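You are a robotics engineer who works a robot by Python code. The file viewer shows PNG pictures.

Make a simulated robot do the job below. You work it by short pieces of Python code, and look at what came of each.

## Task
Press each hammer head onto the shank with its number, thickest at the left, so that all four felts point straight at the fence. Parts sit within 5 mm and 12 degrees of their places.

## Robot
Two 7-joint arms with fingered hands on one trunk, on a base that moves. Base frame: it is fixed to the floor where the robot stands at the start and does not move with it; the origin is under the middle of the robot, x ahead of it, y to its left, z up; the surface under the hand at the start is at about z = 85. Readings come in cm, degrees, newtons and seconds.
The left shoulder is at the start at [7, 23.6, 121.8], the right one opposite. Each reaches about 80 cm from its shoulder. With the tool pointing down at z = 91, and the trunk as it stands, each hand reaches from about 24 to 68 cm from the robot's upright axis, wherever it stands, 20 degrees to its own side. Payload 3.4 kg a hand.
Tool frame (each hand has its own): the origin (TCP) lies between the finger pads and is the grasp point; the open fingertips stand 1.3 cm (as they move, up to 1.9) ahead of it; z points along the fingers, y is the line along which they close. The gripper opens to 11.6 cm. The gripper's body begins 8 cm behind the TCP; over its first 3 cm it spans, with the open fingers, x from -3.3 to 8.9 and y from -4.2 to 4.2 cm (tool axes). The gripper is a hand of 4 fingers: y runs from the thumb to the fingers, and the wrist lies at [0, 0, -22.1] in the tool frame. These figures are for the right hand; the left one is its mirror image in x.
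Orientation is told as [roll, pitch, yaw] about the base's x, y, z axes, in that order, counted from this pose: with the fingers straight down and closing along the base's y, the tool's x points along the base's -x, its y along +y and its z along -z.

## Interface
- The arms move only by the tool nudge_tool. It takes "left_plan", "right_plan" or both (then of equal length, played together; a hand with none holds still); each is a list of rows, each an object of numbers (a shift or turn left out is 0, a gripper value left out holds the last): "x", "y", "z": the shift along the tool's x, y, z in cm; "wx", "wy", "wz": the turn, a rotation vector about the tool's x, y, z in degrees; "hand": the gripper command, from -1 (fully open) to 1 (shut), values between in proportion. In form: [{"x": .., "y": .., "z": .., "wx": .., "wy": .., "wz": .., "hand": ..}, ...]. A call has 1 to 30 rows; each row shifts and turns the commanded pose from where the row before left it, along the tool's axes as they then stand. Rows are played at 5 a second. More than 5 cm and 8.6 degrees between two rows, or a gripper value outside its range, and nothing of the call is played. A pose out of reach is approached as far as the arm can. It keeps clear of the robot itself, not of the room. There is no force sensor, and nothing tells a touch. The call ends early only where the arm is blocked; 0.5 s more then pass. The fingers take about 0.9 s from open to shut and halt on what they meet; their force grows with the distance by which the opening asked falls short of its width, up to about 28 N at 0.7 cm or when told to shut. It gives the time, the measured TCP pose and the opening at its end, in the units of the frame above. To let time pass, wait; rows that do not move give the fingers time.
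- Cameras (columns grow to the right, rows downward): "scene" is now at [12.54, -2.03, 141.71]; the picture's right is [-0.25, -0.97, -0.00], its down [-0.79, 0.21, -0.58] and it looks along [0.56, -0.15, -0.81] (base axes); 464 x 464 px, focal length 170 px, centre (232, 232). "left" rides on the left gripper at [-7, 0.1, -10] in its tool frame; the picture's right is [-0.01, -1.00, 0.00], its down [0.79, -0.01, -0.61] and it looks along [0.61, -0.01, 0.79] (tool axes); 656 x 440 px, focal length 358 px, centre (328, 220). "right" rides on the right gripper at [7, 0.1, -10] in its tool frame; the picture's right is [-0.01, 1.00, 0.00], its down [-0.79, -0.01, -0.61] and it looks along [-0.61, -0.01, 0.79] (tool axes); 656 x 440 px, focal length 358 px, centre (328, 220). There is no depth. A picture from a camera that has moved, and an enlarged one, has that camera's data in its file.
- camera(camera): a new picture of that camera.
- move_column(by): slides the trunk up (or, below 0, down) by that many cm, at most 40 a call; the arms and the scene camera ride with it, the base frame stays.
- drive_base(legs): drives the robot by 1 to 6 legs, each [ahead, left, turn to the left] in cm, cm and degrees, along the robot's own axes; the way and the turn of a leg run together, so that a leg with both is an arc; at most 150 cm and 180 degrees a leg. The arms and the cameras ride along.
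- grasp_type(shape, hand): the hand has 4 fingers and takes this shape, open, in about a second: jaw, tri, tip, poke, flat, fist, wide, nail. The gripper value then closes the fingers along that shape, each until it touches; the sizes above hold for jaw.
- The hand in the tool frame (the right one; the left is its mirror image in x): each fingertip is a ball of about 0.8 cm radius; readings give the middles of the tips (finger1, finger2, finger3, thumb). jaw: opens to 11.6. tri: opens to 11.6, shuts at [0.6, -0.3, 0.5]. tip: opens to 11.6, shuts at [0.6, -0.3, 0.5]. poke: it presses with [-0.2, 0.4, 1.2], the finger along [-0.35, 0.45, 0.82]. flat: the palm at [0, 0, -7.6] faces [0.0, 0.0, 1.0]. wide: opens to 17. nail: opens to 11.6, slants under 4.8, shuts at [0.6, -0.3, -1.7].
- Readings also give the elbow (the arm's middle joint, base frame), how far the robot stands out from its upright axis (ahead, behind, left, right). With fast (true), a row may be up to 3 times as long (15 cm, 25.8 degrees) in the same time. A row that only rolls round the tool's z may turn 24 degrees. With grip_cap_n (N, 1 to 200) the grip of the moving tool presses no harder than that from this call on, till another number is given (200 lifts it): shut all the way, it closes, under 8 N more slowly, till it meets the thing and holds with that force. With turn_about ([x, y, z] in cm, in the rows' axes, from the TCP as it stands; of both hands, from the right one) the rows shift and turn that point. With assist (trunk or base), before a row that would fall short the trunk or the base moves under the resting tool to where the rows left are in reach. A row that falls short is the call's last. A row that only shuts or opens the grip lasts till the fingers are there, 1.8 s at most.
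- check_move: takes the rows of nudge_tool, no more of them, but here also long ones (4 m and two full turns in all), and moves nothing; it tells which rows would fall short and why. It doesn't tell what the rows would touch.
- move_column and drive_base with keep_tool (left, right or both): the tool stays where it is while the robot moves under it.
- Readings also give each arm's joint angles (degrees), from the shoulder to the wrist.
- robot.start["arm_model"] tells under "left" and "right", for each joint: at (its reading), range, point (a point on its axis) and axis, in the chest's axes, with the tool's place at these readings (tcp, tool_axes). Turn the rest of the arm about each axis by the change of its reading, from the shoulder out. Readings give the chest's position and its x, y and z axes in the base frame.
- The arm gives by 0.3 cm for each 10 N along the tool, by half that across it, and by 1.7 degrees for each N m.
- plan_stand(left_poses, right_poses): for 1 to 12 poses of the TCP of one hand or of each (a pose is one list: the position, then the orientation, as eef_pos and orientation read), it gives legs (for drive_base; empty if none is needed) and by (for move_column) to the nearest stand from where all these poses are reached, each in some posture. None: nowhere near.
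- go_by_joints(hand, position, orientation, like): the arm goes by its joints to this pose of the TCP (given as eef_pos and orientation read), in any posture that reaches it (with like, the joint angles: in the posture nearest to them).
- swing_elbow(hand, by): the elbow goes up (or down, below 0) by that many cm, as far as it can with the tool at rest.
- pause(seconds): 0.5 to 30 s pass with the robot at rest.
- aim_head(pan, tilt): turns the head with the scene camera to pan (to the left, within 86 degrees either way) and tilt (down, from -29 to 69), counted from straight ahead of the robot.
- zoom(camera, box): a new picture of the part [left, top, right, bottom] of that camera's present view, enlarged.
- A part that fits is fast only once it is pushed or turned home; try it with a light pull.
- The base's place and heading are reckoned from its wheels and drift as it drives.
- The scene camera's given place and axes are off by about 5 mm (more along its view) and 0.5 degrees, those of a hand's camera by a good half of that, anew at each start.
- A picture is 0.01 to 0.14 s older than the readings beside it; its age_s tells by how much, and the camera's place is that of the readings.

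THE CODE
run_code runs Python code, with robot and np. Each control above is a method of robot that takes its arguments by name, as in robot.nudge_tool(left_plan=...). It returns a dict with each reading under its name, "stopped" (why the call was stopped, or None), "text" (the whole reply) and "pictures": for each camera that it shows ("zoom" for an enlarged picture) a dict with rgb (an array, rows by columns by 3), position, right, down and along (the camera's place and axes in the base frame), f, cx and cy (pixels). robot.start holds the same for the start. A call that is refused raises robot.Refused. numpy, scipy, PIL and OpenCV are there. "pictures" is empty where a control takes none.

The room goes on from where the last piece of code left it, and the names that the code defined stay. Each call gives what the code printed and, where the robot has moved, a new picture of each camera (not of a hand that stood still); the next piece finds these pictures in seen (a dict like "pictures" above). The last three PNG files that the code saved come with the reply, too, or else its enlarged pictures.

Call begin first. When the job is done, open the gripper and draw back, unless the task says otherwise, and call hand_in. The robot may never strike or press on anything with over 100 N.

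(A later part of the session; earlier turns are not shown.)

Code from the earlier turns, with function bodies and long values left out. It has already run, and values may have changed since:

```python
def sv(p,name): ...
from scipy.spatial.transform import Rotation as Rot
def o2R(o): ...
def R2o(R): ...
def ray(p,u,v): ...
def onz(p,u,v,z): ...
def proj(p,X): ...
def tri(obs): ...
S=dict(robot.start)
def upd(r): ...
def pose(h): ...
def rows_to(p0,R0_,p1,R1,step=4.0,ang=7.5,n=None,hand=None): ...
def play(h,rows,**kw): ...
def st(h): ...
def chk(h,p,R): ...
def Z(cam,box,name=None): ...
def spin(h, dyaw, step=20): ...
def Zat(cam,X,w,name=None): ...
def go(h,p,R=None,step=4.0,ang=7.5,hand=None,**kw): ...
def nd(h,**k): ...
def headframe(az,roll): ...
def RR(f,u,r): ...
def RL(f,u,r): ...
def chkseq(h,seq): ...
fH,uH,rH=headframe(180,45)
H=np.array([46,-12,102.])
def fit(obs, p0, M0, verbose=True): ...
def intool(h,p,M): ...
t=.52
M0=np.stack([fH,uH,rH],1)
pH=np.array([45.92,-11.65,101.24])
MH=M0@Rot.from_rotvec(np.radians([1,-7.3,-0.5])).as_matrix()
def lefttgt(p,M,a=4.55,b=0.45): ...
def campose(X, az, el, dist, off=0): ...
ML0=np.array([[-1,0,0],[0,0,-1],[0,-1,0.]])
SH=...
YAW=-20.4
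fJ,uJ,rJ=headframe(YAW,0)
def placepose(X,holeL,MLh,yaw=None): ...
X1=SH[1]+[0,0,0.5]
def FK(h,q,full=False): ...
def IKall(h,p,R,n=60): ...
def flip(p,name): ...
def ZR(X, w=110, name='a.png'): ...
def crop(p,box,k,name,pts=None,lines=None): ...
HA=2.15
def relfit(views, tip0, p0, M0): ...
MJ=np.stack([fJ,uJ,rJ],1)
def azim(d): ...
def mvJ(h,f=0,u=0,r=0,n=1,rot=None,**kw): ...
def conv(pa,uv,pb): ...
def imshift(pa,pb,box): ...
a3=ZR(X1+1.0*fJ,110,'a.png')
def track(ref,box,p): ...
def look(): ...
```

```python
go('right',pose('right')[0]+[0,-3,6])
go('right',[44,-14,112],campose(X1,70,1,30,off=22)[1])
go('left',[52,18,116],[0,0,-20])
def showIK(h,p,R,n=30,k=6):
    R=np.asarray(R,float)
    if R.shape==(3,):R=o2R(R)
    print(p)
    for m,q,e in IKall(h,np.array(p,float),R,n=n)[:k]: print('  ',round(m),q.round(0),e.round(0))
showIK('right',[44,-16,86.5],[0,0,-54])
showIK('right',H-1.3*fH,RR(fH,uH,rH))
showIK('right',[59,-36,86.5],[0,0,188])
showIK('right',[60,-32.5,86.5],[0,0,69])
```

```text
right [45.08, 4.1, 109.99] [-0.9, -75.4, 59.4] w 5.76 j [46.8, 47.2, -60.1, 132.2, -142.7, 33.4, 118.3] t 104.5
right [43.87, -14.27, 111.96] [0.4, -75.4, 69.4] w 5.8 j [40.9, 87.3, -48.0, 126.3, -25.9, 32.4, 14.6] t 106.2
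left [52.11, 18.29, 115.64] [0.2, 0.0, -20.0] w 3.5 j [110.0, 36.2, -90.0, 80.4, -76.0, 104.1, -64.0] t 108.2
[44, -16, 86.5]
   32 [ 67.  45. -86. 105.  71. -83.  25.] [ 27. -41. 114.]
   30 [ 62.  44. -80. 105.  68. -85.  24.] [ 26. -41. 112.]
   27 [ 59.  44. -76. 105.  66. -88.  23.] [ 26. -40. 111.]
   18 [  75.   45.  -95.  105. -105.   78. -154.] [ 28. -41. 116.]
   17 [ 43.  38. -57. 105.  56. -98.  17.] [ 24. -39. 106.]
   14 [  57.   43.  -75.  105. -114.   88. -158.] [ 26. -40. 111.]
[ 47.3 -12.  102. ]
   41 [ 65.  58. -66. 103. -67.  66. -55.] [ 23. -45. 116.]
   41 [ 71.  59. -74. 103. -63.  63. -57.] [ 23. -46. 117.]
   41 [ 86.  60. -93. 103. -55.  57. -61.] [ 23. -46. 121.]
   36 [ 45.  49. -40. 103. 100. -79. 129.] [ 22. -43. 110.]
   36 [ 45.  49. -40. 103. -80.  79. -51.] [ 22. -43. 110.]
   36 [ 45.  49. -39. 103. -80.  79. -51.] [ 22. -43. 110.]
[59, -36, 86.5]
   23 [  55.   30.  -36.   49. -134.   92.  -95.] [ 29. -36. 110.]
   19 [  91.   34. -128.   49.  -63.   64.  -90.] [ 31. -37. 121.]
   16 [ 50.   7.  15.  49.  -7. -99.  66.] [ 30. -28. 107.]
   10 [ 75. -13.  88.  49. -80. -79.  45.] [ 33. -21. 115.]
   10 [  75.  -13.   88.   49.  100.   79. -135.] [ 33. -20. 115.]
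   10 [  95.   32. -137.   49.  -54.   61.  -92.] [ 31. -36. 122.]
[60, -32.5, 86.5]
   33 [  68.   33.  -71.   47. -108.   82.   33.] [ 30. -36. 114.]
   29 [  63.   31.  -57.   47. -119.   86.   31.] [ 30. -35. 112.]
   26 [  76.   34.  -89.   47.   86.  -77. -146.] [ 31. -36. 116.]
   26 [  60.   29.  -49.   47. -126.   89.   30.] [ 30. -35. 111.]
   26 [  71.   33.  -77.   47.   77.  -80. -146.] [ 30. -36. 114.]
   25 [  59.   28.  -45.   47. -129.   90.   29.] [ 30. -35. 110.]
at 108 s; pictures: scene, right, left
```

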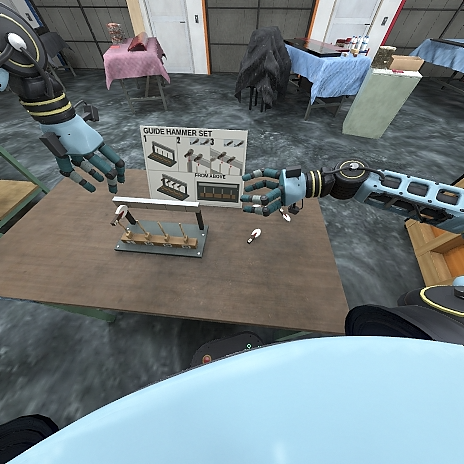

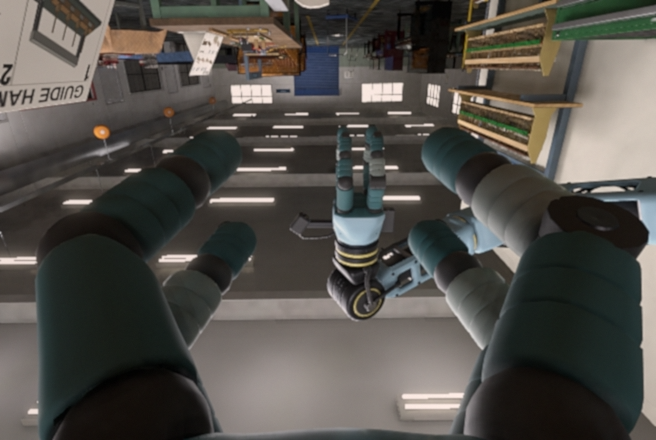

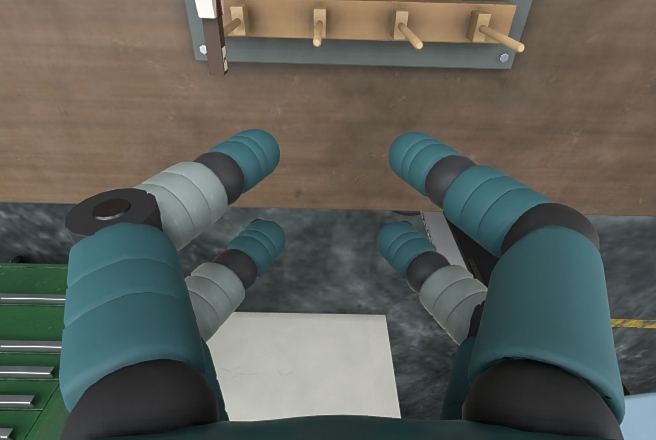

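```python
go('right',[44,-18,104],[0,0,100])
go('right',[44,-17,100],[0,0,190])
spin('right',116,step=15)
go('right',[44.0,-16.0,94],[0,0,-54],hand=0)
play('right',[{},{}])
g1=Zat('right',[46.8,-20,86.2],200,'a.png')
```

```text
right [44.13, -17.88, 103.95] [0.0, 0.2, 99.9] w 5.8 j [78.0, 48.0, -67.9, 111.3, -93.2, 105.1, 51.3] t 111.8
right [43.96, -16.95, 99.97] [-0.1, -0.1, -169.7] w 5.8 j [75.3, 47.5, -72.1, 111.6, -96.9, 100.0, -38.3] t 114.9
right [44.1, -16.92, 100.04] [-0.1, 0.0, -53.9] w 5.8 j [77.2, 48.1, -75.2, 111.7, -96.3, 98.0, -154.0] t 117.1
right [44.02, -15.63, 94.33] [-0.1, -0.1, -54.0] w 5.8 j [71.8, 46.1, -79.3, 109.9, -102.9, 91.9, -153.5] t 118.0
at 119 s; pictures: scene, right, a.png
```

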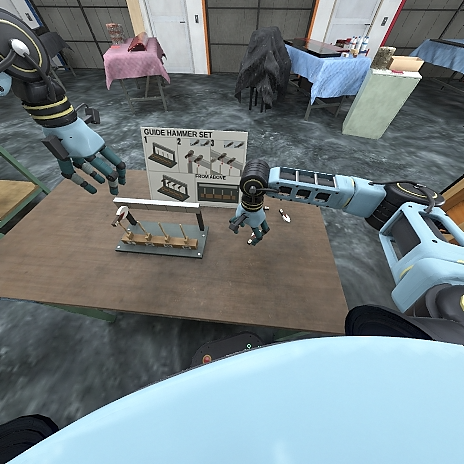

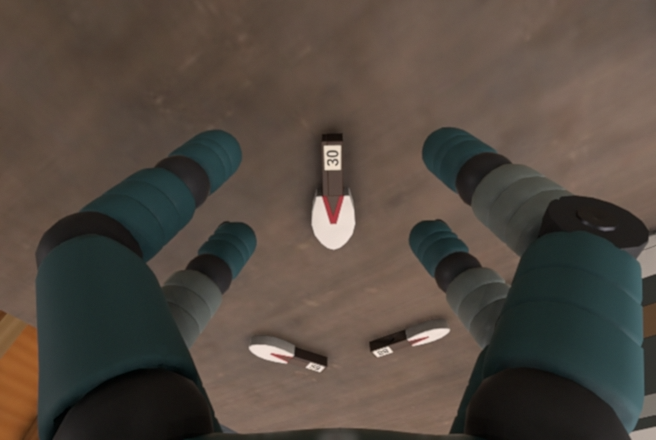

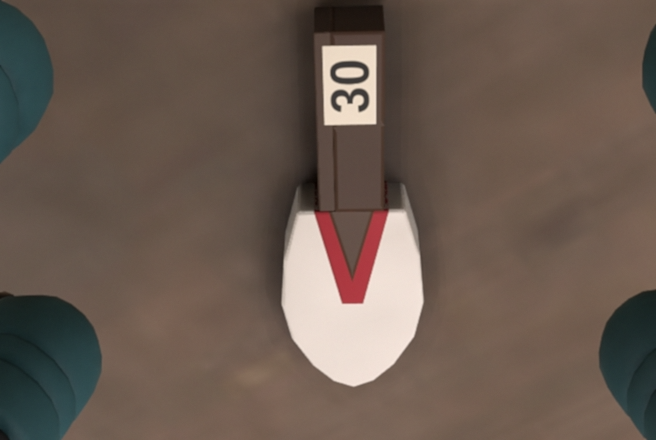

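```python
def meas(pic,F,z=86.3):
    T={k:onz(pic,*v,z) for k,v in F.items()}
    o=(T['tailL']+T['tailR'])/2; f=T['tip']-o; f[2]=0; f/=np.linalg.norm(f); u=np.cross(f,[0,0,1])
    D={k:np.array([(X-o)@f,(X-o)@u]).round(2) for k,X in T.items()}
    print(o,azim(f),D); return o,f,D
o30,f30,D30=meas(g1,dict(tailL=(314,32),tailR=(385,31),tip=(353,387),redL=(314,211),redR=(388,210),feltL=(298,211),feltR=(406,210),vtip=(352,279),vL=(342,303),lab=(325,125),wL=(282,300),wR=(424,299)))
def prepick(o,f):
    yaw=azim(f); u=np.cross(f,[0,0,1]); tg=o-1.3*f+0.17*u
    go('right',[tg[0],tg[1],90],[0,0,yaw],hand=0.5)
    play('right',[{}])
    go('right',[tg[0],tg[1],87.3],[0,0,yaw],step=1.0)
    play('right',[{}])
    return Z('right',[233,170,433,304],'a.png')
g2=prepick(o30,f30)
```

```text
[ 44.91 -16.72  86.3 ] -53.56020802883905 {'tailL': array([-0.  ,  0.58]), 'tailR': array([ 0.  , -0.58]), 'tip': array([ 7.78, -0.  ]), 'redL': array([3.49, 0.67]), 'redR': array([ 3.49, -0.66]), 'feltL': array([3.49, 0.96]), 'feltR': array([ 3.49, -0.99]), 'vtip': array([ 5.04, -0.  ]), 'vL': array([5.61, 0.2 ]), 'lab': array([1.73, 0.44]), 'wL': array([5.52, 1.34]), 'wR': array([ 5.54, -1.38])}
right [43.84, -15.95, 89.9] [0.3, 0.3, -53.6] w 2.96 j [67.6, 46.0, -82.0, 107.9, -107.2, 86.4, -155.2] t 120.3
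right [43.93, -15.93, 87.21] [-0.3, -0.1, -53.5] w 2.96 j [65.5, 44.6, -83.8, 105.3, -109.8, 83.9, -155.6] t 121.8
at 122 s; pictures: scene, right, a.png
```

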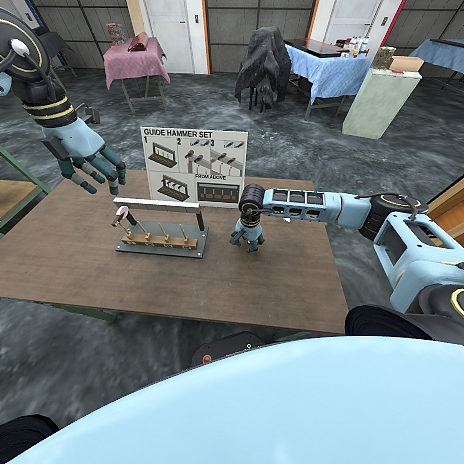

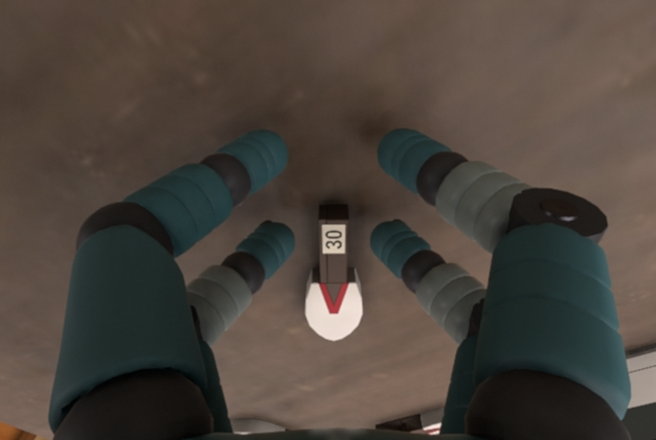

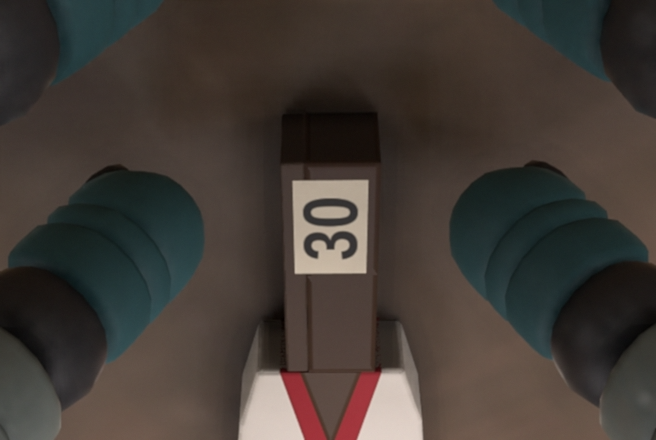

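```python
nd('right',y=0.04,z=0.45)
nd('right',z=0.25)
nd('right',z=0.12)
g3=Z('right',[233,170,433,304],'a.png')
def tailcheck(g,L,R_):
    X=(onz(g,*L,86.3)+onz(g,*R_,86.3))/2; print(intool('right',X,np.eye(3))[0])
```

```text
[43.92, -15.87, 86.82] [-0.3, -0.1, -53.5] 2.96 [[1.97, 2.21, 0.43], [-1.85, 2.22, 0.4], [-1.99, -2.16, 0.31], [1.9, -2.24, 0.36]]
[43.98, -15.87, 86.47] [-0.3, -0.1, -53.5] 2.96 [[1.97, 2.21, 0.43], [-1.85, 2.22, 0.4], [-1.99, -2.16, 0.31], [1.9, -2.24, 0.36]]
[43.98, -15.88, 86.45] [-0.3, -0.1, -53.5] 2.96 [[1.97, 2.21, 0.43], [-1.85, 2.22, 0.4], [-1.99, -2.16, 0.31], [1.9, -2.24, 0.36]]
at 124 s; pictures: scene, right, a.png
```

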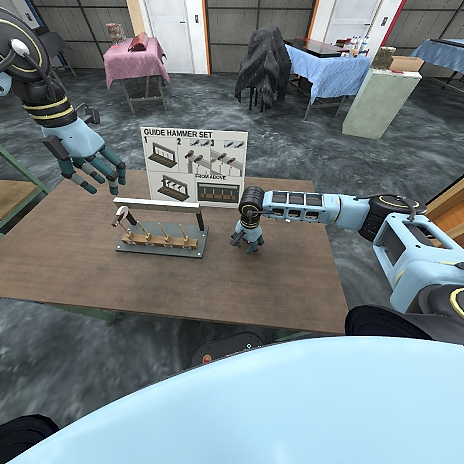

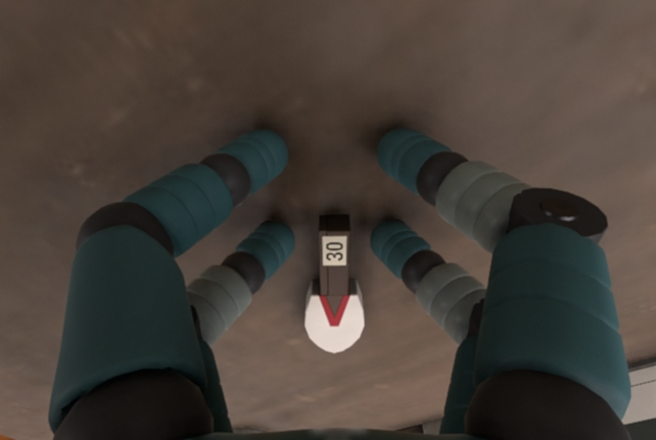

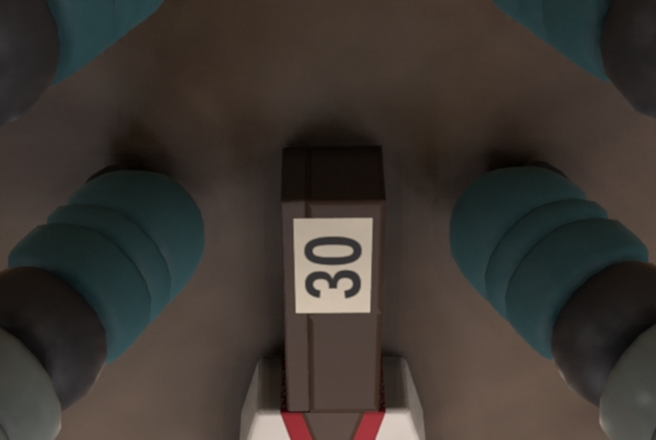

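```python
nd('right',x=0.08,y=0.05,z=0.04)
def pinchlift(cap=16):
    nd('right',hand=1,grip_cap_n=6)
    play('right',[{},{},{}])
    nd('right',hand=1,grip_cap_n=cap)
    play('right',[dict(z=-0.3)]*4+[dict(z=-0.7)]*3); print(S['right_eef_pos'],S['right_width'],S['right_fingertips'])
    return Z('right',[218,205,448,359],'a.png')
g4=pinchlift()
```

```text
[44.04, -15.87, 86.26] [-0.3, -0.1, -53.5] 2.96 [[1.97, 2.21, 0.43], [-1.85, 2.22, 0.4], [-1.99, -2.16, 0.31], [1.9, -2.24, 0.36]]
[44.02, -15.86, 86.28] [-0.3, -0.1, -53.5] 1.34 [[1.91, 1.49, 0.46], [-1.85, 1.47, 0.4], [-1.9, -1.56, 0.39], [1.76, -1.19, 0.59]]
[44.04, -15.84, 86.25] [-0.2, -0.1, -53.5] 0.07 [[1.94, 0.77, 0.4], [-1.83, 1.12, 0.4], [-1.82, -1.16, 0.38], [1.84, -0.32, 0.44]]
[43.92, -15.9, 89.53] 0.07 [[1.94, 0.77, 0.4], [-1.83, 1.12, 0.4], [-1.82, -1.16, 0.38], [1.84, -0.32, 0.44]]
at 129 s; pictures: scene, right, a.png
```

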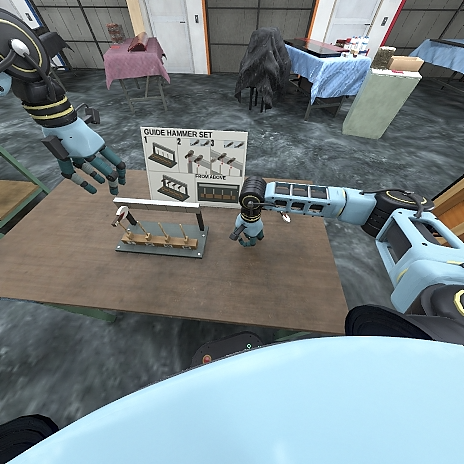

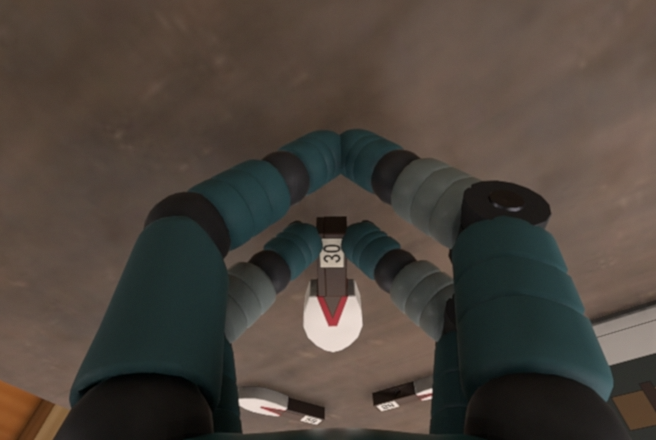

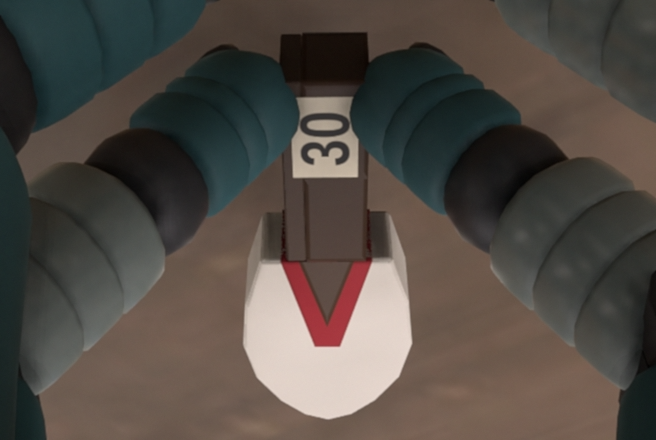

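```python
go('right',[45,-17,98],[0,0,-54],step=2)
spin('right',-126,step=8)
go('right',H-1.3*fH,RR(fH,uH,rH),step=2,ang=5)
def leftcome():
    go('left',[48,10,118],[0,0,80],hand=0.35)
    go('left',[44,2,116],[0,0,180])
    go('left',H+4.7*fH+7*uH+0.6*rH,RL(fH,uH,rH))
    play('left',[{}])
leftcome()
za=Z('left',[191,30,471,218],'a.png')
zb=Z('right',[225,205,445,353],'b.png')
```

```text
right [45.09, -17.03, 97.95] [-0.1, -0.1, -54.1] w 0.07 j [75.2, 46.9, -76.3, 108.5, -98.8, 95.8, -156.0] t 130.4
right [45.05, -17.01, 98.16] [0.0, 0.4, 179.7] w 0.07 j [70.0, 46.1, -70.1, 109.1, -101.9, 99.0, -30.2] t 134.2
right [47.26, -11.88, 101.83] [-45.1, -0.1, 179.9] w 0.07 j [55.1, 55.8, -54.5, 103.5, -72.2, 70.3, -53.1] t 137.3
left [48.04, 9.79, 118.26] [-0.1, 0.1, 80.1] w 3.68 j [117.3, 27.5, -94.3, 84.6, -66.7, 100.3, 48.4] t 140.5
left [44.04, 1.9, 115.94] [0.1, 0.0, -180.0] w 3.68 j [127.2, 16.7, -106.2, 88.5, -54.6, 87.5, 156.0] t 144.0
left [41.21, -6.68, 106.62] [44.9, 0.1, 179.9] w 3.72 j [104.5, 35.4, -105.0, 112.6, -63.8, 37.0, 154.7] t 145.7
at 146 s; pictures: scene, right, left, a.png, b.png
```

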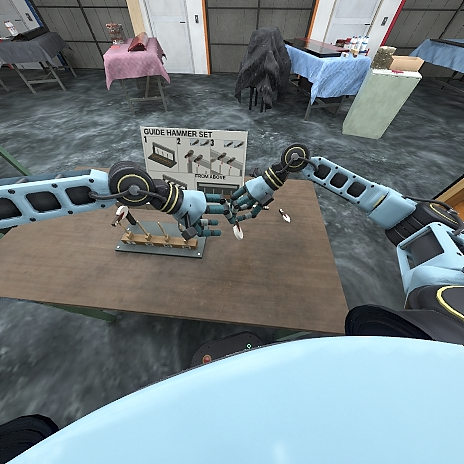

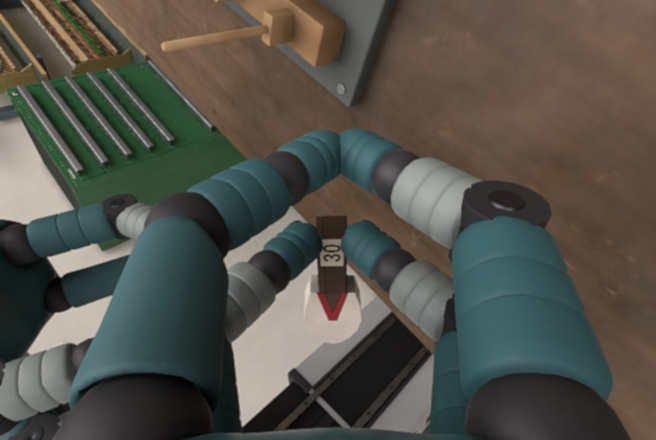

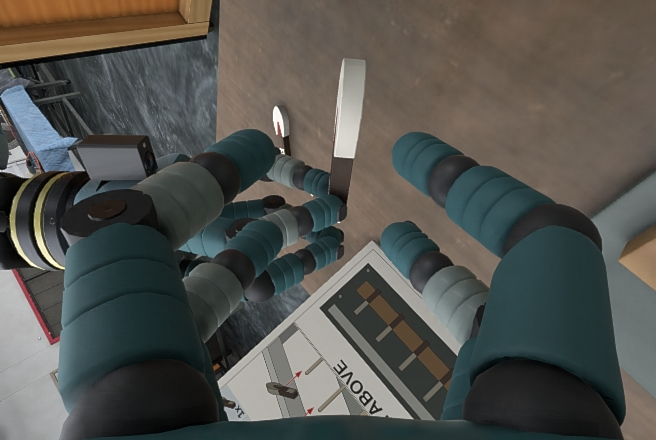

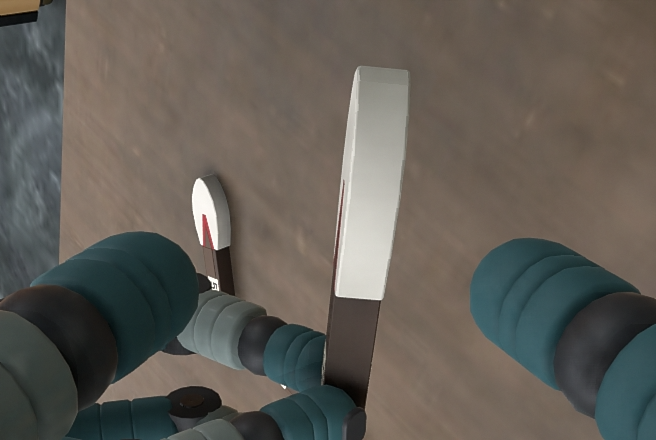

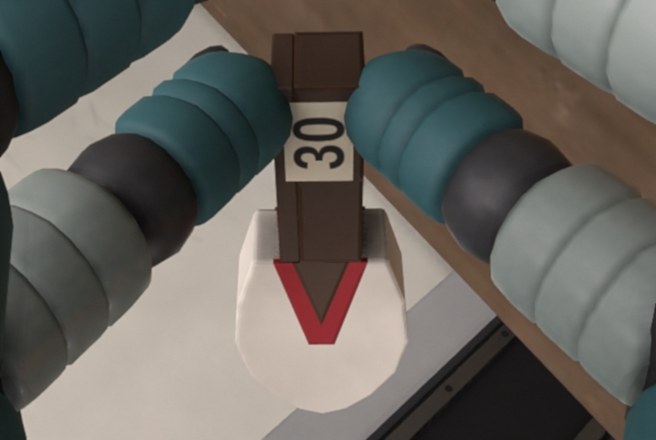

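```python
obR=[(zb,(0,.6,t),(273,34)),(zb,(0,-.6,t),(362,32)),(zb,(1.7,.46,-t),(285,182)),(zb,(1.7,-.46,-t),(353,181)),(zb,(3.5,.67,-t),(273,260)),(zb,(3.5,-.67,-t),(366,260)),(zb,(5.04,0,-t),(321,320)),(zb,(5.61,.2,-t),(309,344)),(zb,(7.78,0,-t),(323,412))]
def align(obR,a=4.5):
    global pH,MH
    pH,MH=fit(obR,H,M0); print(pH,np.degrees(Rot.from_matrix(M0.T@MH).as_rotvec()),intool('right',pH,MH)[0])
    MH=MH@Rot.from_rotvec(np.radians([0,-0.5,0])).as_matrix()
    pt,Rt=lefttgt(pH,MH,a=a,b=3.0); pt=pt+0.1*MH[:,2]
    go('left',pt,Rt,step=1.5); play('left',[{}]); print(intool('left',pH,MH)[0],S['left_fingertips'])
    return Z('left',[191,50,471,238],'a.png')
za=align(obR)
```

```text
res [[-0.02, 0.0], [0.01, 0.01], [-0.01, -0.02], [0.0, -0.02], [0.02, 0.02], [0.0, 0.01], [0.0, 0.02], [-0.0, -0.03], [-0.01, -0.0]]
[ 45.89 -11.57 101.41] [ 0.32 -4.62 -0.36] [-1.35  0.05  0.72]
left [41.52, -8.98, 103.11] [45.4, 3.8, 176.7] w 3.72 j [100.7, 30.3, -107.3, 109.6, -68.6, 32.0, 151.9] t 147.1
[4.38 0.22 3.08] [[-1.85, 2.61, 0.45], [1.92, 2.68, 0.5], [1.95, -2.7, 0.47], [-1.85, -2.74, 0.49]]
at 147 s; pictures: scene, left, a.png
```

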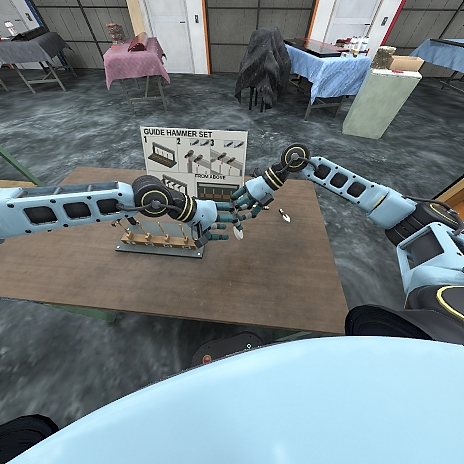

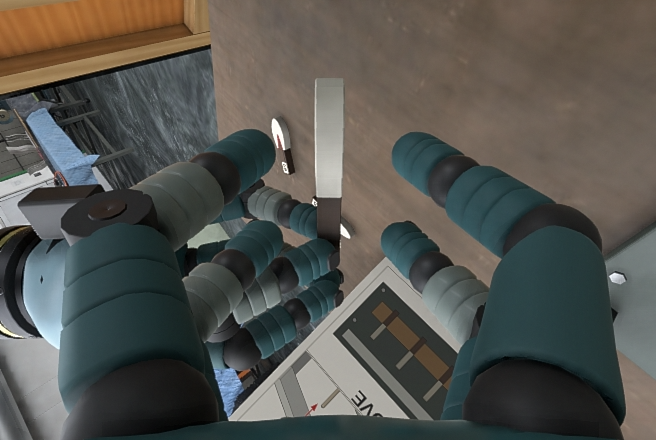

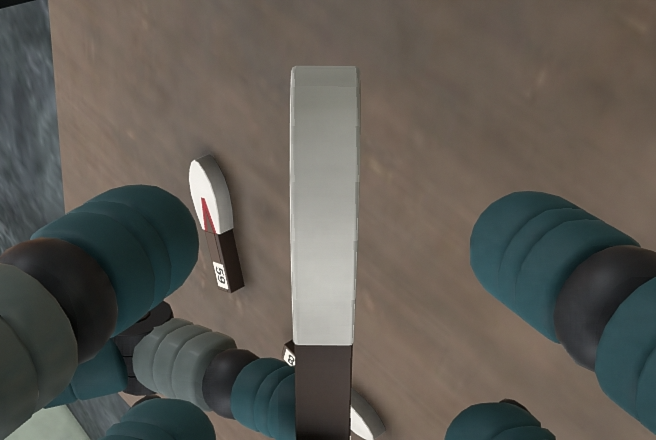

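```python
play('left',[dict(x=-0.12,y=0.1,z=0.87),dict(z=0.87),dict(z=0.86),{}]); st('left'); print(intool('left',pH,MH)[0]); print(S['left_fingertips'],S['right_fingertips'])
zb=Z('right',[205,205,465,380],'b.png')
```

```text
left [41.24, -10.86, 101.37] [45.4, 3.8, 176.7] w 3.72 j [99.5, 26.0, -109.1, 107.2, -71.0, 29.1, 154.1] t 148.4
[4.68 0.12 0.5 ]
[[-1.85, 2.61, 0.45], [1.92, 2.68, 0.5], [1.95, -2.7, 0.47], [-1.85, -2.74, 0.49]] [[1.94, 0.77, 0.4], [-1.83, 1.12, 0.4], [-1.82, -1.16, 0.38], [1.84, -0.32, 0.44]]
at 148 s; pictures: scene, left, b.png
```

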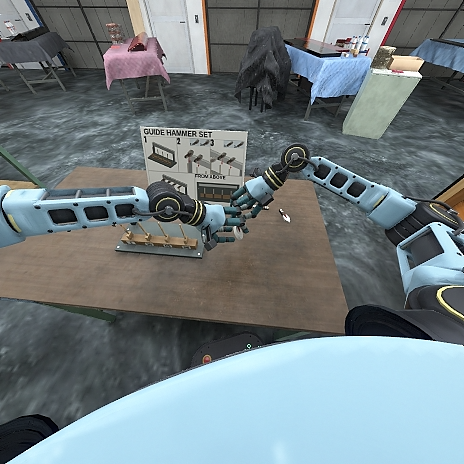

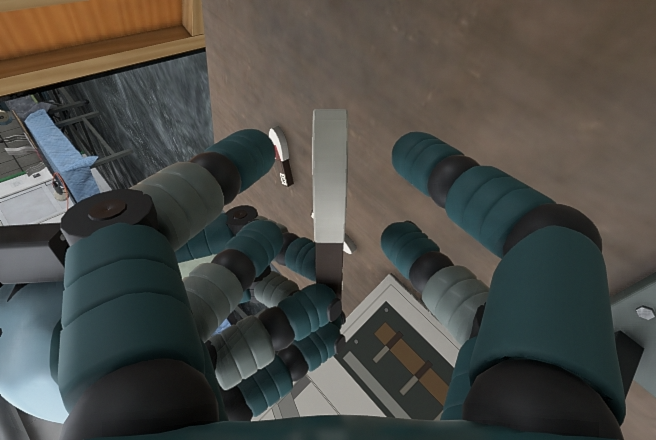

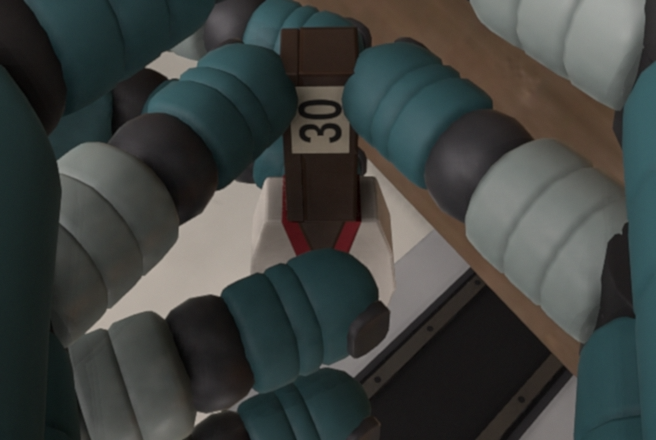

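```python
nd('left',y=0.05)
def lgrab():
    nd('left',hand=1,grip_cap_n=6)
    play('left',[{},{},{}])
    nd('left',hand=1,grip_cap_n=14)
    return Z('right',[205,205,465,380],'b.png')
zb=lgrab()
```

```text
[41.22, -10.84, 101.37] [45.4, 3.8, 176.7] 3.72 [[-1.85, 2.61, 0.45], [1.92, 2.68, 0.5], [1.95, -2.7, 0.47], [-1.85, -2.74, 0.49]]
[41.23, -10.85, 101.39] [45.4, 3.9, 176.7] 0.66 [[-1.86, 1.18, 0.4], [1.89, 1.13, 0.48], [1.93, -1.11, 0.44], [-1.83, -1.1, 0.47]]
[41.23, -10.86, 101.38] [45.4, 3.9, 176.7] 0.65 [[-1.86, 1.18, 0.4], [1.89, 1.13, 0.48], [1.9, -1.09, 0.44], [-1.82, -0.99, 0.45]]
at 152 s; pictures: scene, left, b.png
```

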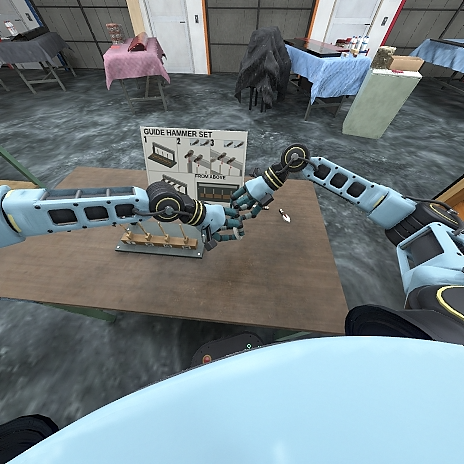

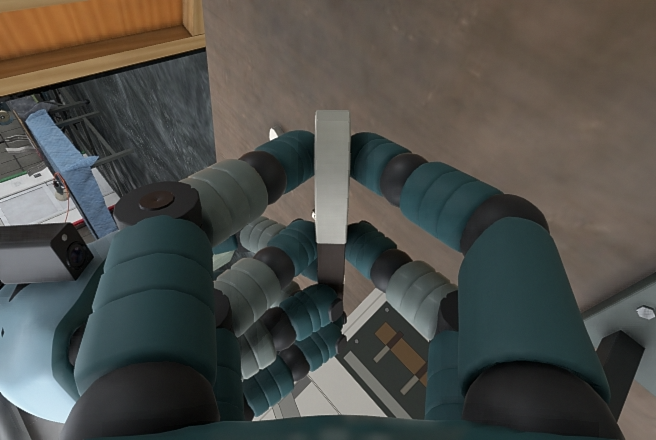

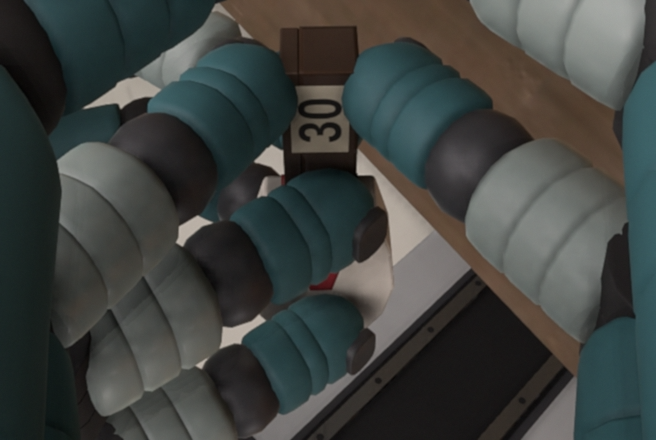

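```python
def rrelease():
    nd('right',hand=0.4)
    play('right',[dict(x=1.0),dict(x=1.0,z=-1),dict(x=0.5,z=-3),dict(z=-4)]); st('right')
    nd('left',hand=1,grip_cap_n=200)
    Xh=pH+MH@np.array([3,0,0])
    pt,Rt=campose(Xh,90,15,22)
    go('right',[46,-23,104],S['right_orientation'])
    go('right',pt,Rt,hand=-0.3)
    play('right',[{},{}])
    return Zat('right',pH+MH@np.array([3.6,-.6,0]),170,'a.png'),Zat('right',pH+MH@np.array([2,-.6,0]),110,'b.png')
v1,v1b=rrelease()
```

```text
[47.25, -12.06, 101.95] [-45.1, -0.1, 179.9] 3.58 [[1.89, 2.54, 0.36], [-1.96, 2.59, 0.49], [-1.93, -2.62, 0.56], [1.81, -2.47, 0.41]]
right [49.87, -17.9, 107.55] [-45.1, -0.1, 179.9] w 3.61 j [61.3, 57.1, -50.0, 93.8, -66.1, 81.8, -58.0] t 154.4
[41.23, -10.86, 101.38] [45.4, 3.8, 176.7] 0.66 [[-1.86, 1.18, 0.4], [1.89, 0.98, 0.48], [1.9, -1.09, 0.44], [-1.78, -0.9, 0.41]]
right [45.92, -22.82, 104.19] [-45.2, -0.1, 179.8] w 3.61 j [51.2, 70.0, -47.6, 100.4, -60.3, 78.0, -66.7] t 155.9
right [42.9, -20.86, 98.17] [0.3, -67.3, 90.3] w 7.33 j [37.9, 72.8, -55.4, 96.4, -34.6, 65.9, -5.9] t 159.0
at 159 s; pictures: scene, right, a.png, b.png
```

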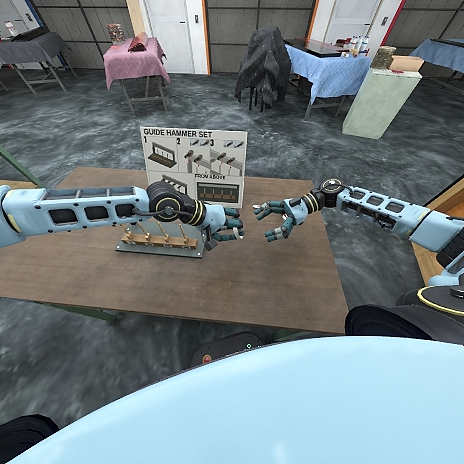

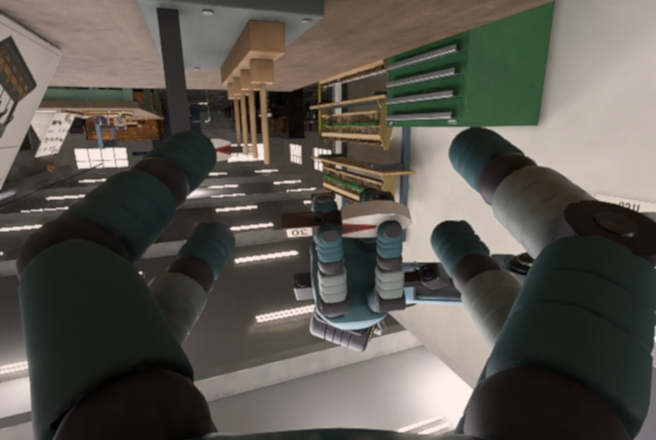

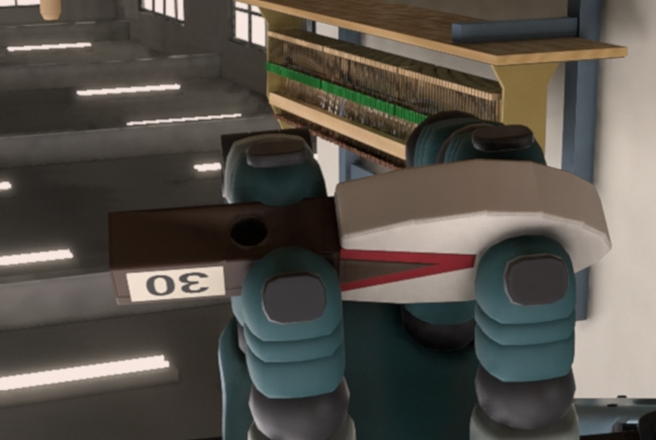

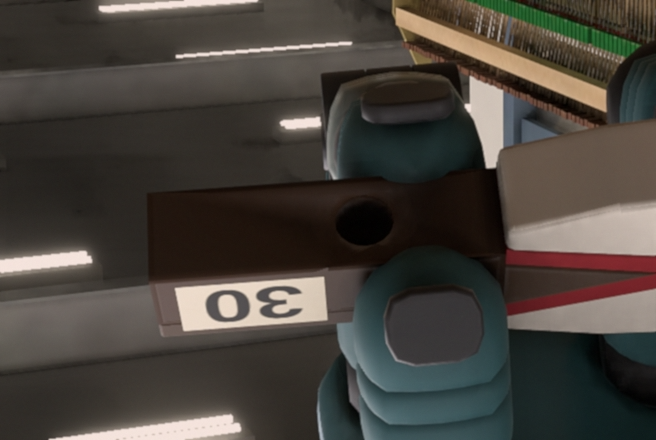

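```python
def toshank(n,holeL,yawin,dist=29,az=58,h=1.3):
    global X1
    go('right',[43,-27,102],pose('right')[1])
    go('left',[42,-4,112],[0,0,180],step=3,ang=6)
    spin('left',-200,step=12)
    MLh=ML0@Rot.from_rotvec(np.radians([0,yawin,0])).as_matrix()
    pt,Rt=placepose(SH[n]+[0,0,h],holeL,MLh)
    go('left',pt+[0,0,8],Rt,step=3)
    go('left',pt+[0,0,2],Rt,step=2)
    go('left',pt,Rt,step=1)
    X1=SH[n]+[0,0,0.5]
    pA,RA=campose(X1,az,0,dist,off=23)
    go('right',[43,-18,107],campose(X1,72,0,dist,off=23)[1],hand=0)
    go('right',pA+[-1,-1,3],RA)
    go('right',pA,RA,step=2)
    play('right',[{},{}])
def views():
    a=ZR(X1+1.3*fJ,140,'a.png')
    s=Zat('scene',X1+[0,0,1],78)
    c=proj(s,X1); box=(int(c[0])-75,int(c[1])-55,int(c[0])+45,int(c[1])+45); crop(s,box,7,'b.png')
    l=Z('left',[250,10,450,144],'c.png')
    return a,s,l
toshank(30,np.array([2.7,0,.85]),-0.5)
a1,s1,l1=views()
```

```text
right [43.06, -26.82, 102.01] [0.4, -67.2, 90.2] w 7.33 j [39.7, 78.1, -52.2, 91.3, -30.5, 76.1, -6.8] t 160.4
left [42.09, -3.96, 112.1] [-0.3, -0.1, 180.0] w 0.67 j [124.3, 7.2, -106.8, 86.9, -55.1, 82.1, 162.0] t 163.4
left [41.91, -3.99, 112.07] [-0.1, 0.0, -19.9] w 0.63 j [105.9, 9.5, -86.5, 87.4, -74.6, 96.5, -30.6] t 167.4
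left [56.39, 17.9, 109.33] [0.0, 0.1, -19.8] w 0.63 j [101.7, 31.3, -91.6, 71.3, -82.0, 97.5, -69.4] t 169.8
left [56.65, 17.59, 103.5] [0.1, 0.1, -19.8] w 0.63 j [96.2, 31.5, -93.5, 73.0, -85.1, 91.4, -68.5] t 170.9
left [56.4, 17.86, 101.38] [0.3, -0.3, -20.4] w 0.63 j [94.2, 32.7, -94.3, 74.8, -86.5, 88.7, -68.4] t 172.0
right [42.91, -18.21, 106.83] [-0.8, -75.4, 72.4] w 5.68 j [32.6, 90.3, -51.6, 120.0, -12.4, 38.9, -8.7] t 173.1
right [43.81, 3.02, 107.03] [1.2, -75.5, 57.0] w 5.78 j [36.5, 49.1, -57.6, 133.2, -146.7, 29.9, 115.1] t 175.2
right [44.67, 3.47, 103.93] [-0.8, -75.5, 58.9] w 5.78 j [34.4, 46.8, -59.1, 129.0, -149.1, 26.9, 112.9] t 176.1
at 177 s; pictures: scene, right, left, a.png, b.png, c.png
```

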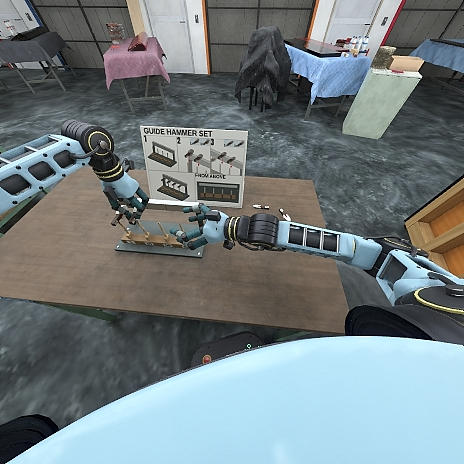

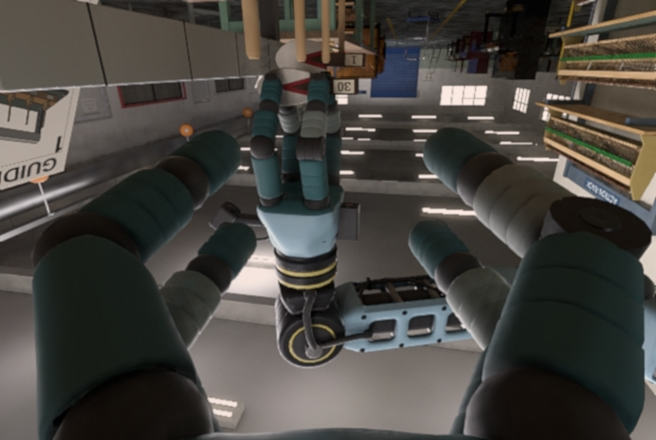

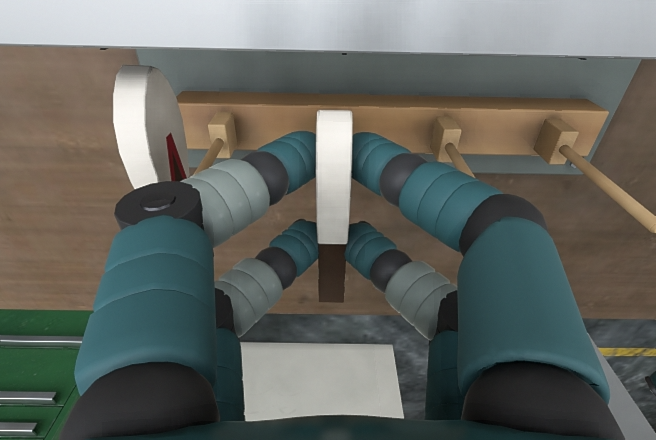

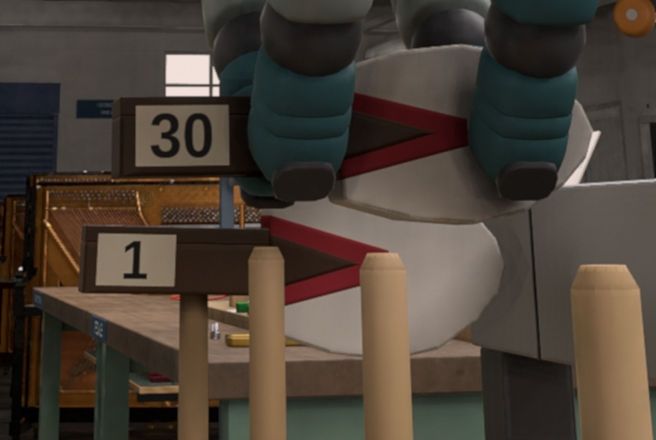

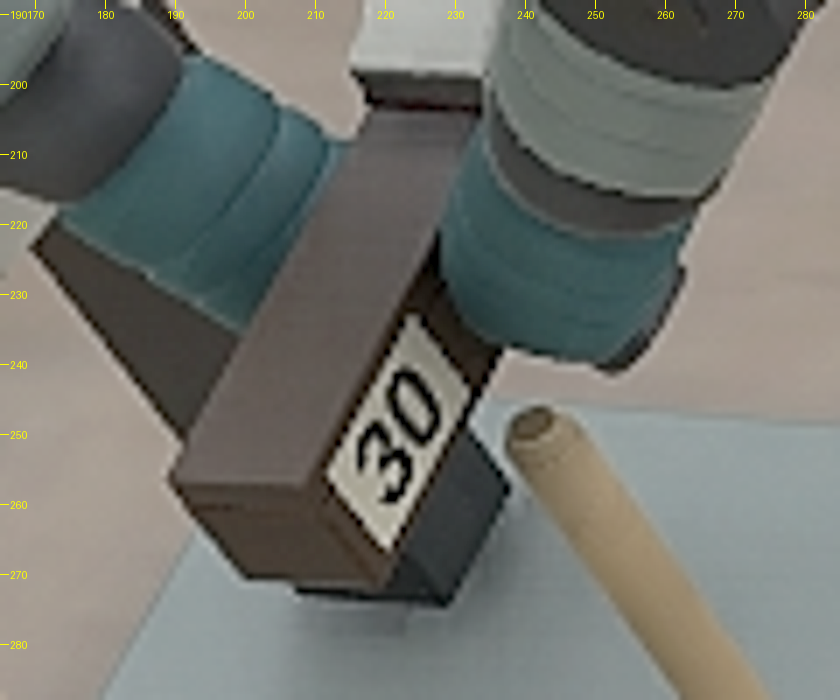

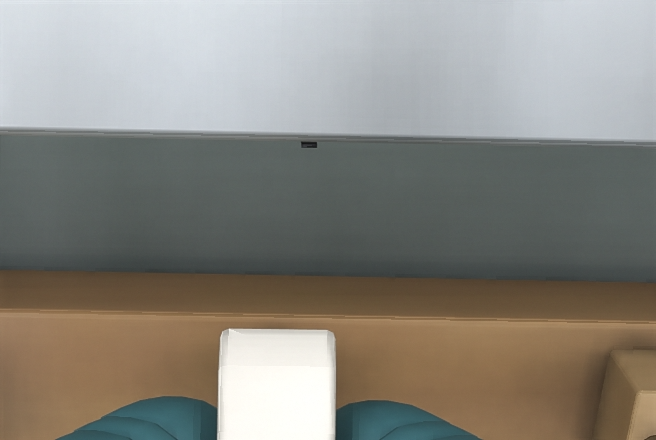

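```python
vA=(a1,[((0,.6,t),(121,97)),((0,-.6,t),(120,177)),((0,.6,-t),(112,99)),((.22,.46,t),(136,105)),((.22,-.46,t),(135,167)),((1.7,.46,t),(229,104)),((1.7,-.46,t),(230,166)),((5.04,0,t),(432,133)),((7.78,0,t),(592,130))],(266,247))
vS=(s1,[((0,.6,-t),(189,256.3)),((0,.6,t),(208.7,257.4)),((0,-.6,t),(219.8,271.8)),((0,-.6,-t),(200.2,270.3)),((.22,.46,t),(211.6,255.5)),((.22,-.46,t),(220.3,266.8)),((1.7,.46,t),(223.8,232.5)),((1.7,-.46,t),(232.5,243.8)),((3.5,.6,-t),(217.8,203.5)),((3.5,.97,-t),(214.8,198))],(241,248.5))
p,M=relfit([vA,vS],SH[30],SH[30]+[0,0,2]-2*fJ,MJ)
def leftcheck(n,l,mark,tipuv,tailuv,fence,ztip):
    lc=seen['left']
    m=MJ.T@(onz(l,*mark,100.4)-SH[n]); a=MJ.T@(onz(l,*tipuv,ztip)-SH[n]); b=MJ.T@(onz(lc,*tailuv,ztip+.6)-SH[n])
    fa=azim(onz(lc,*fence[1],100.4)-onz(lc,*fence[0],100.4))+90; ha=azim(MJ@(a-b))
    w=2.15/(a[0]-b[0]); hr=b[2]*(1-w)+a[2]*w
    print('fence',round(fa,2),'head',round(ha,2),'mark',m,'tip',a,'tail',b,'hole r - mark line',round(hr-(m[2]+np.radians(fa-YAW)*6.8),2))
leftcheck(30,l1,(309,145),(277,329),(331,302),[(0,44),(656,57)],101.1)
print(intool('left',p+M@np.array([HA,-.6,0]),M)[0])
```

```text
rms 0.025 max 0.078 shifts [ 0.27 -0.13 -0.2  -0.07]
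hole - tip (f,u,r) [-0.21  1.07 -0.14]  rot about f,u,r [ 0.22 -0.28  0.91]
fence -20.83 head -20.3 mark [7.36 1.2  0.22] tip [ 6.    1.9  -0.04] tail [-1.66  2.5  -0.02] hole r - mark line -0.19
[2.89 0.01 0.95]
at 177 s; pictures: none, as the robot has not moved
```

```python
mvJ('left',0.2,-0.75,0.16,n=2)
a2,s2,l2=views()
```

```text
moved (f,u,r) [ 0.28 -0.74  0.03] pos [56.74, 17.73, 100.49] [0.2, -0.3, -20.4] [[-1.79, 1.01, 0.38], [1.89, 0.98, 0.48], [1.9, -1.09, 0.44], [-1.74, -0.99, 0.43]]
at 178 s; pictures: scene, left, a.png, b.png, c.png
```

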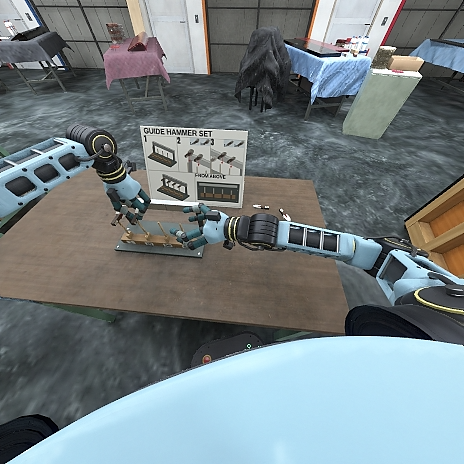

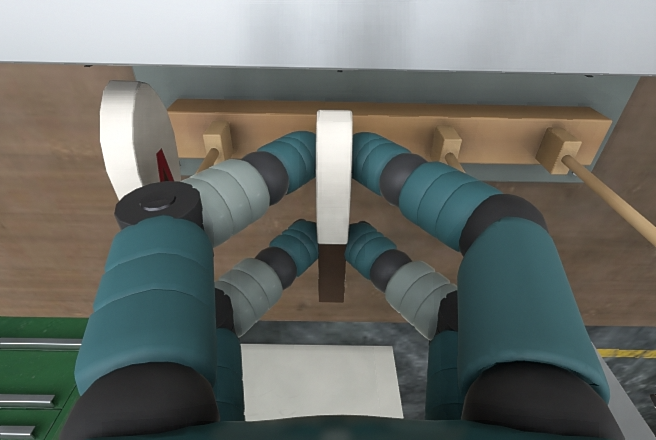

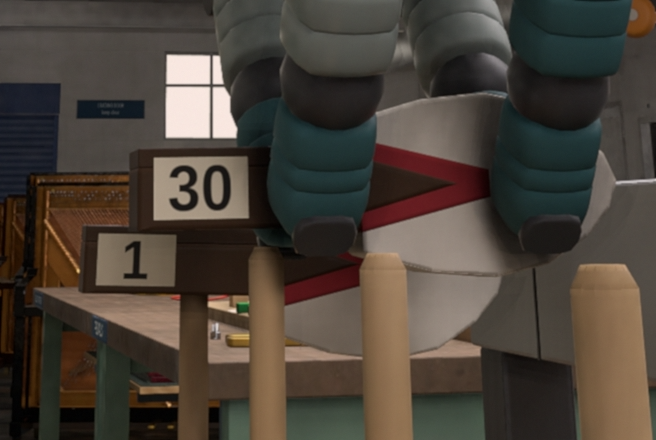

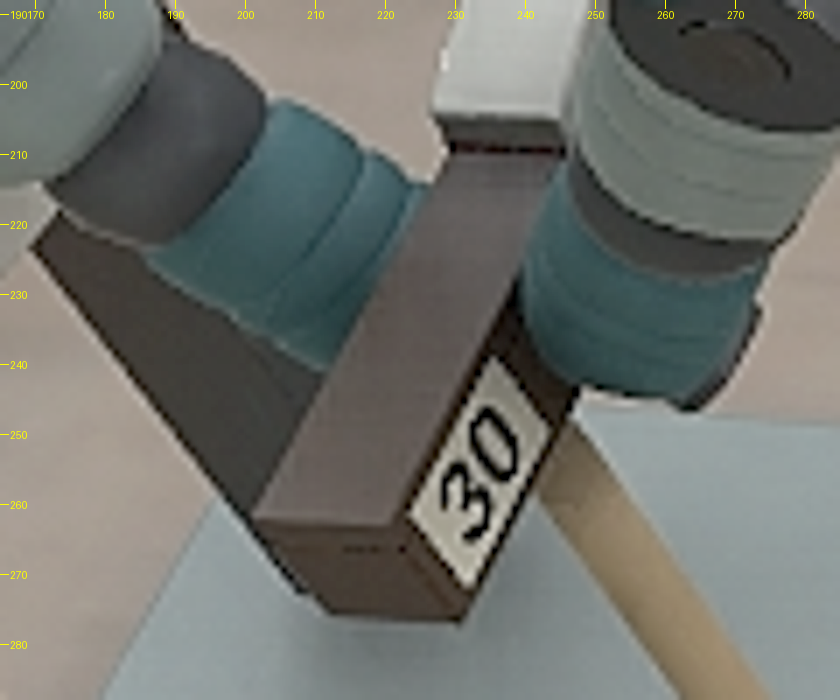

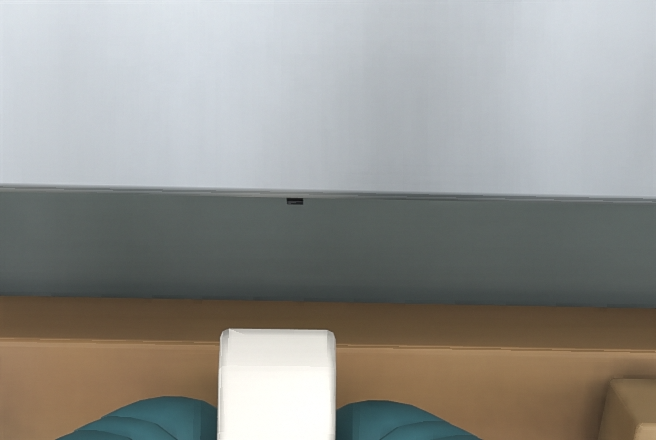

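```python
vA=(a2,[((0,.6,t),(138,149)),((0,-.6,t),(138,230)),((0,.6,-t),(130,151)),((.22,.46,t),(153,158)),((.22,-.46,t),(154,220)),((1.7,.46,t),(247,157)),((1.7,-.46,t),(248,218)),((5.04,0,t),(454,184)),((7.78,0,t),(616,182))],(266,247))
vS=(s2,[((0,.6,-t),(201,262.2)),((0,.6,t),(220.7,263.2)),((0,-.6,t),(231,277.2)),((0,-.6,-t),(212,275.8)),((.22,.46,t),(223.5,261.3)),((.22,-.46,t),(232,272.4)),((1.7,.46,t),(235.2,238.5)),((1.7,-.46,t),(243.5,249.5)),((3.5,.6,-t),(229.3,209.8)),((3.5,.97,-t),(226.4,204.3))],(241,248.5))
p,M=relfit([vA,vS],SH[30],p,MJ)
leftcheck(30,l2,(295,202),(277,329),(331,302),[(0,62),(656,75)],100.35)
```

```text
rms 0.027 max 0.086 shifts [ 0.27 -0.12 -0.2  -0.08]
hole - tip (f,u,r) [ 0.06  0.28 -0.01]  rot about f,u,r [-0.2  -0.53  0.79]
fence -20.77 head -20.21 mark [7.33 1.2  0.18] tip [6.25 1.15 0.05] tail [-1.44  1.75  0.08] hole r - mark line -0.06
at 178 s; pictures: none, as the robot has not moved
```

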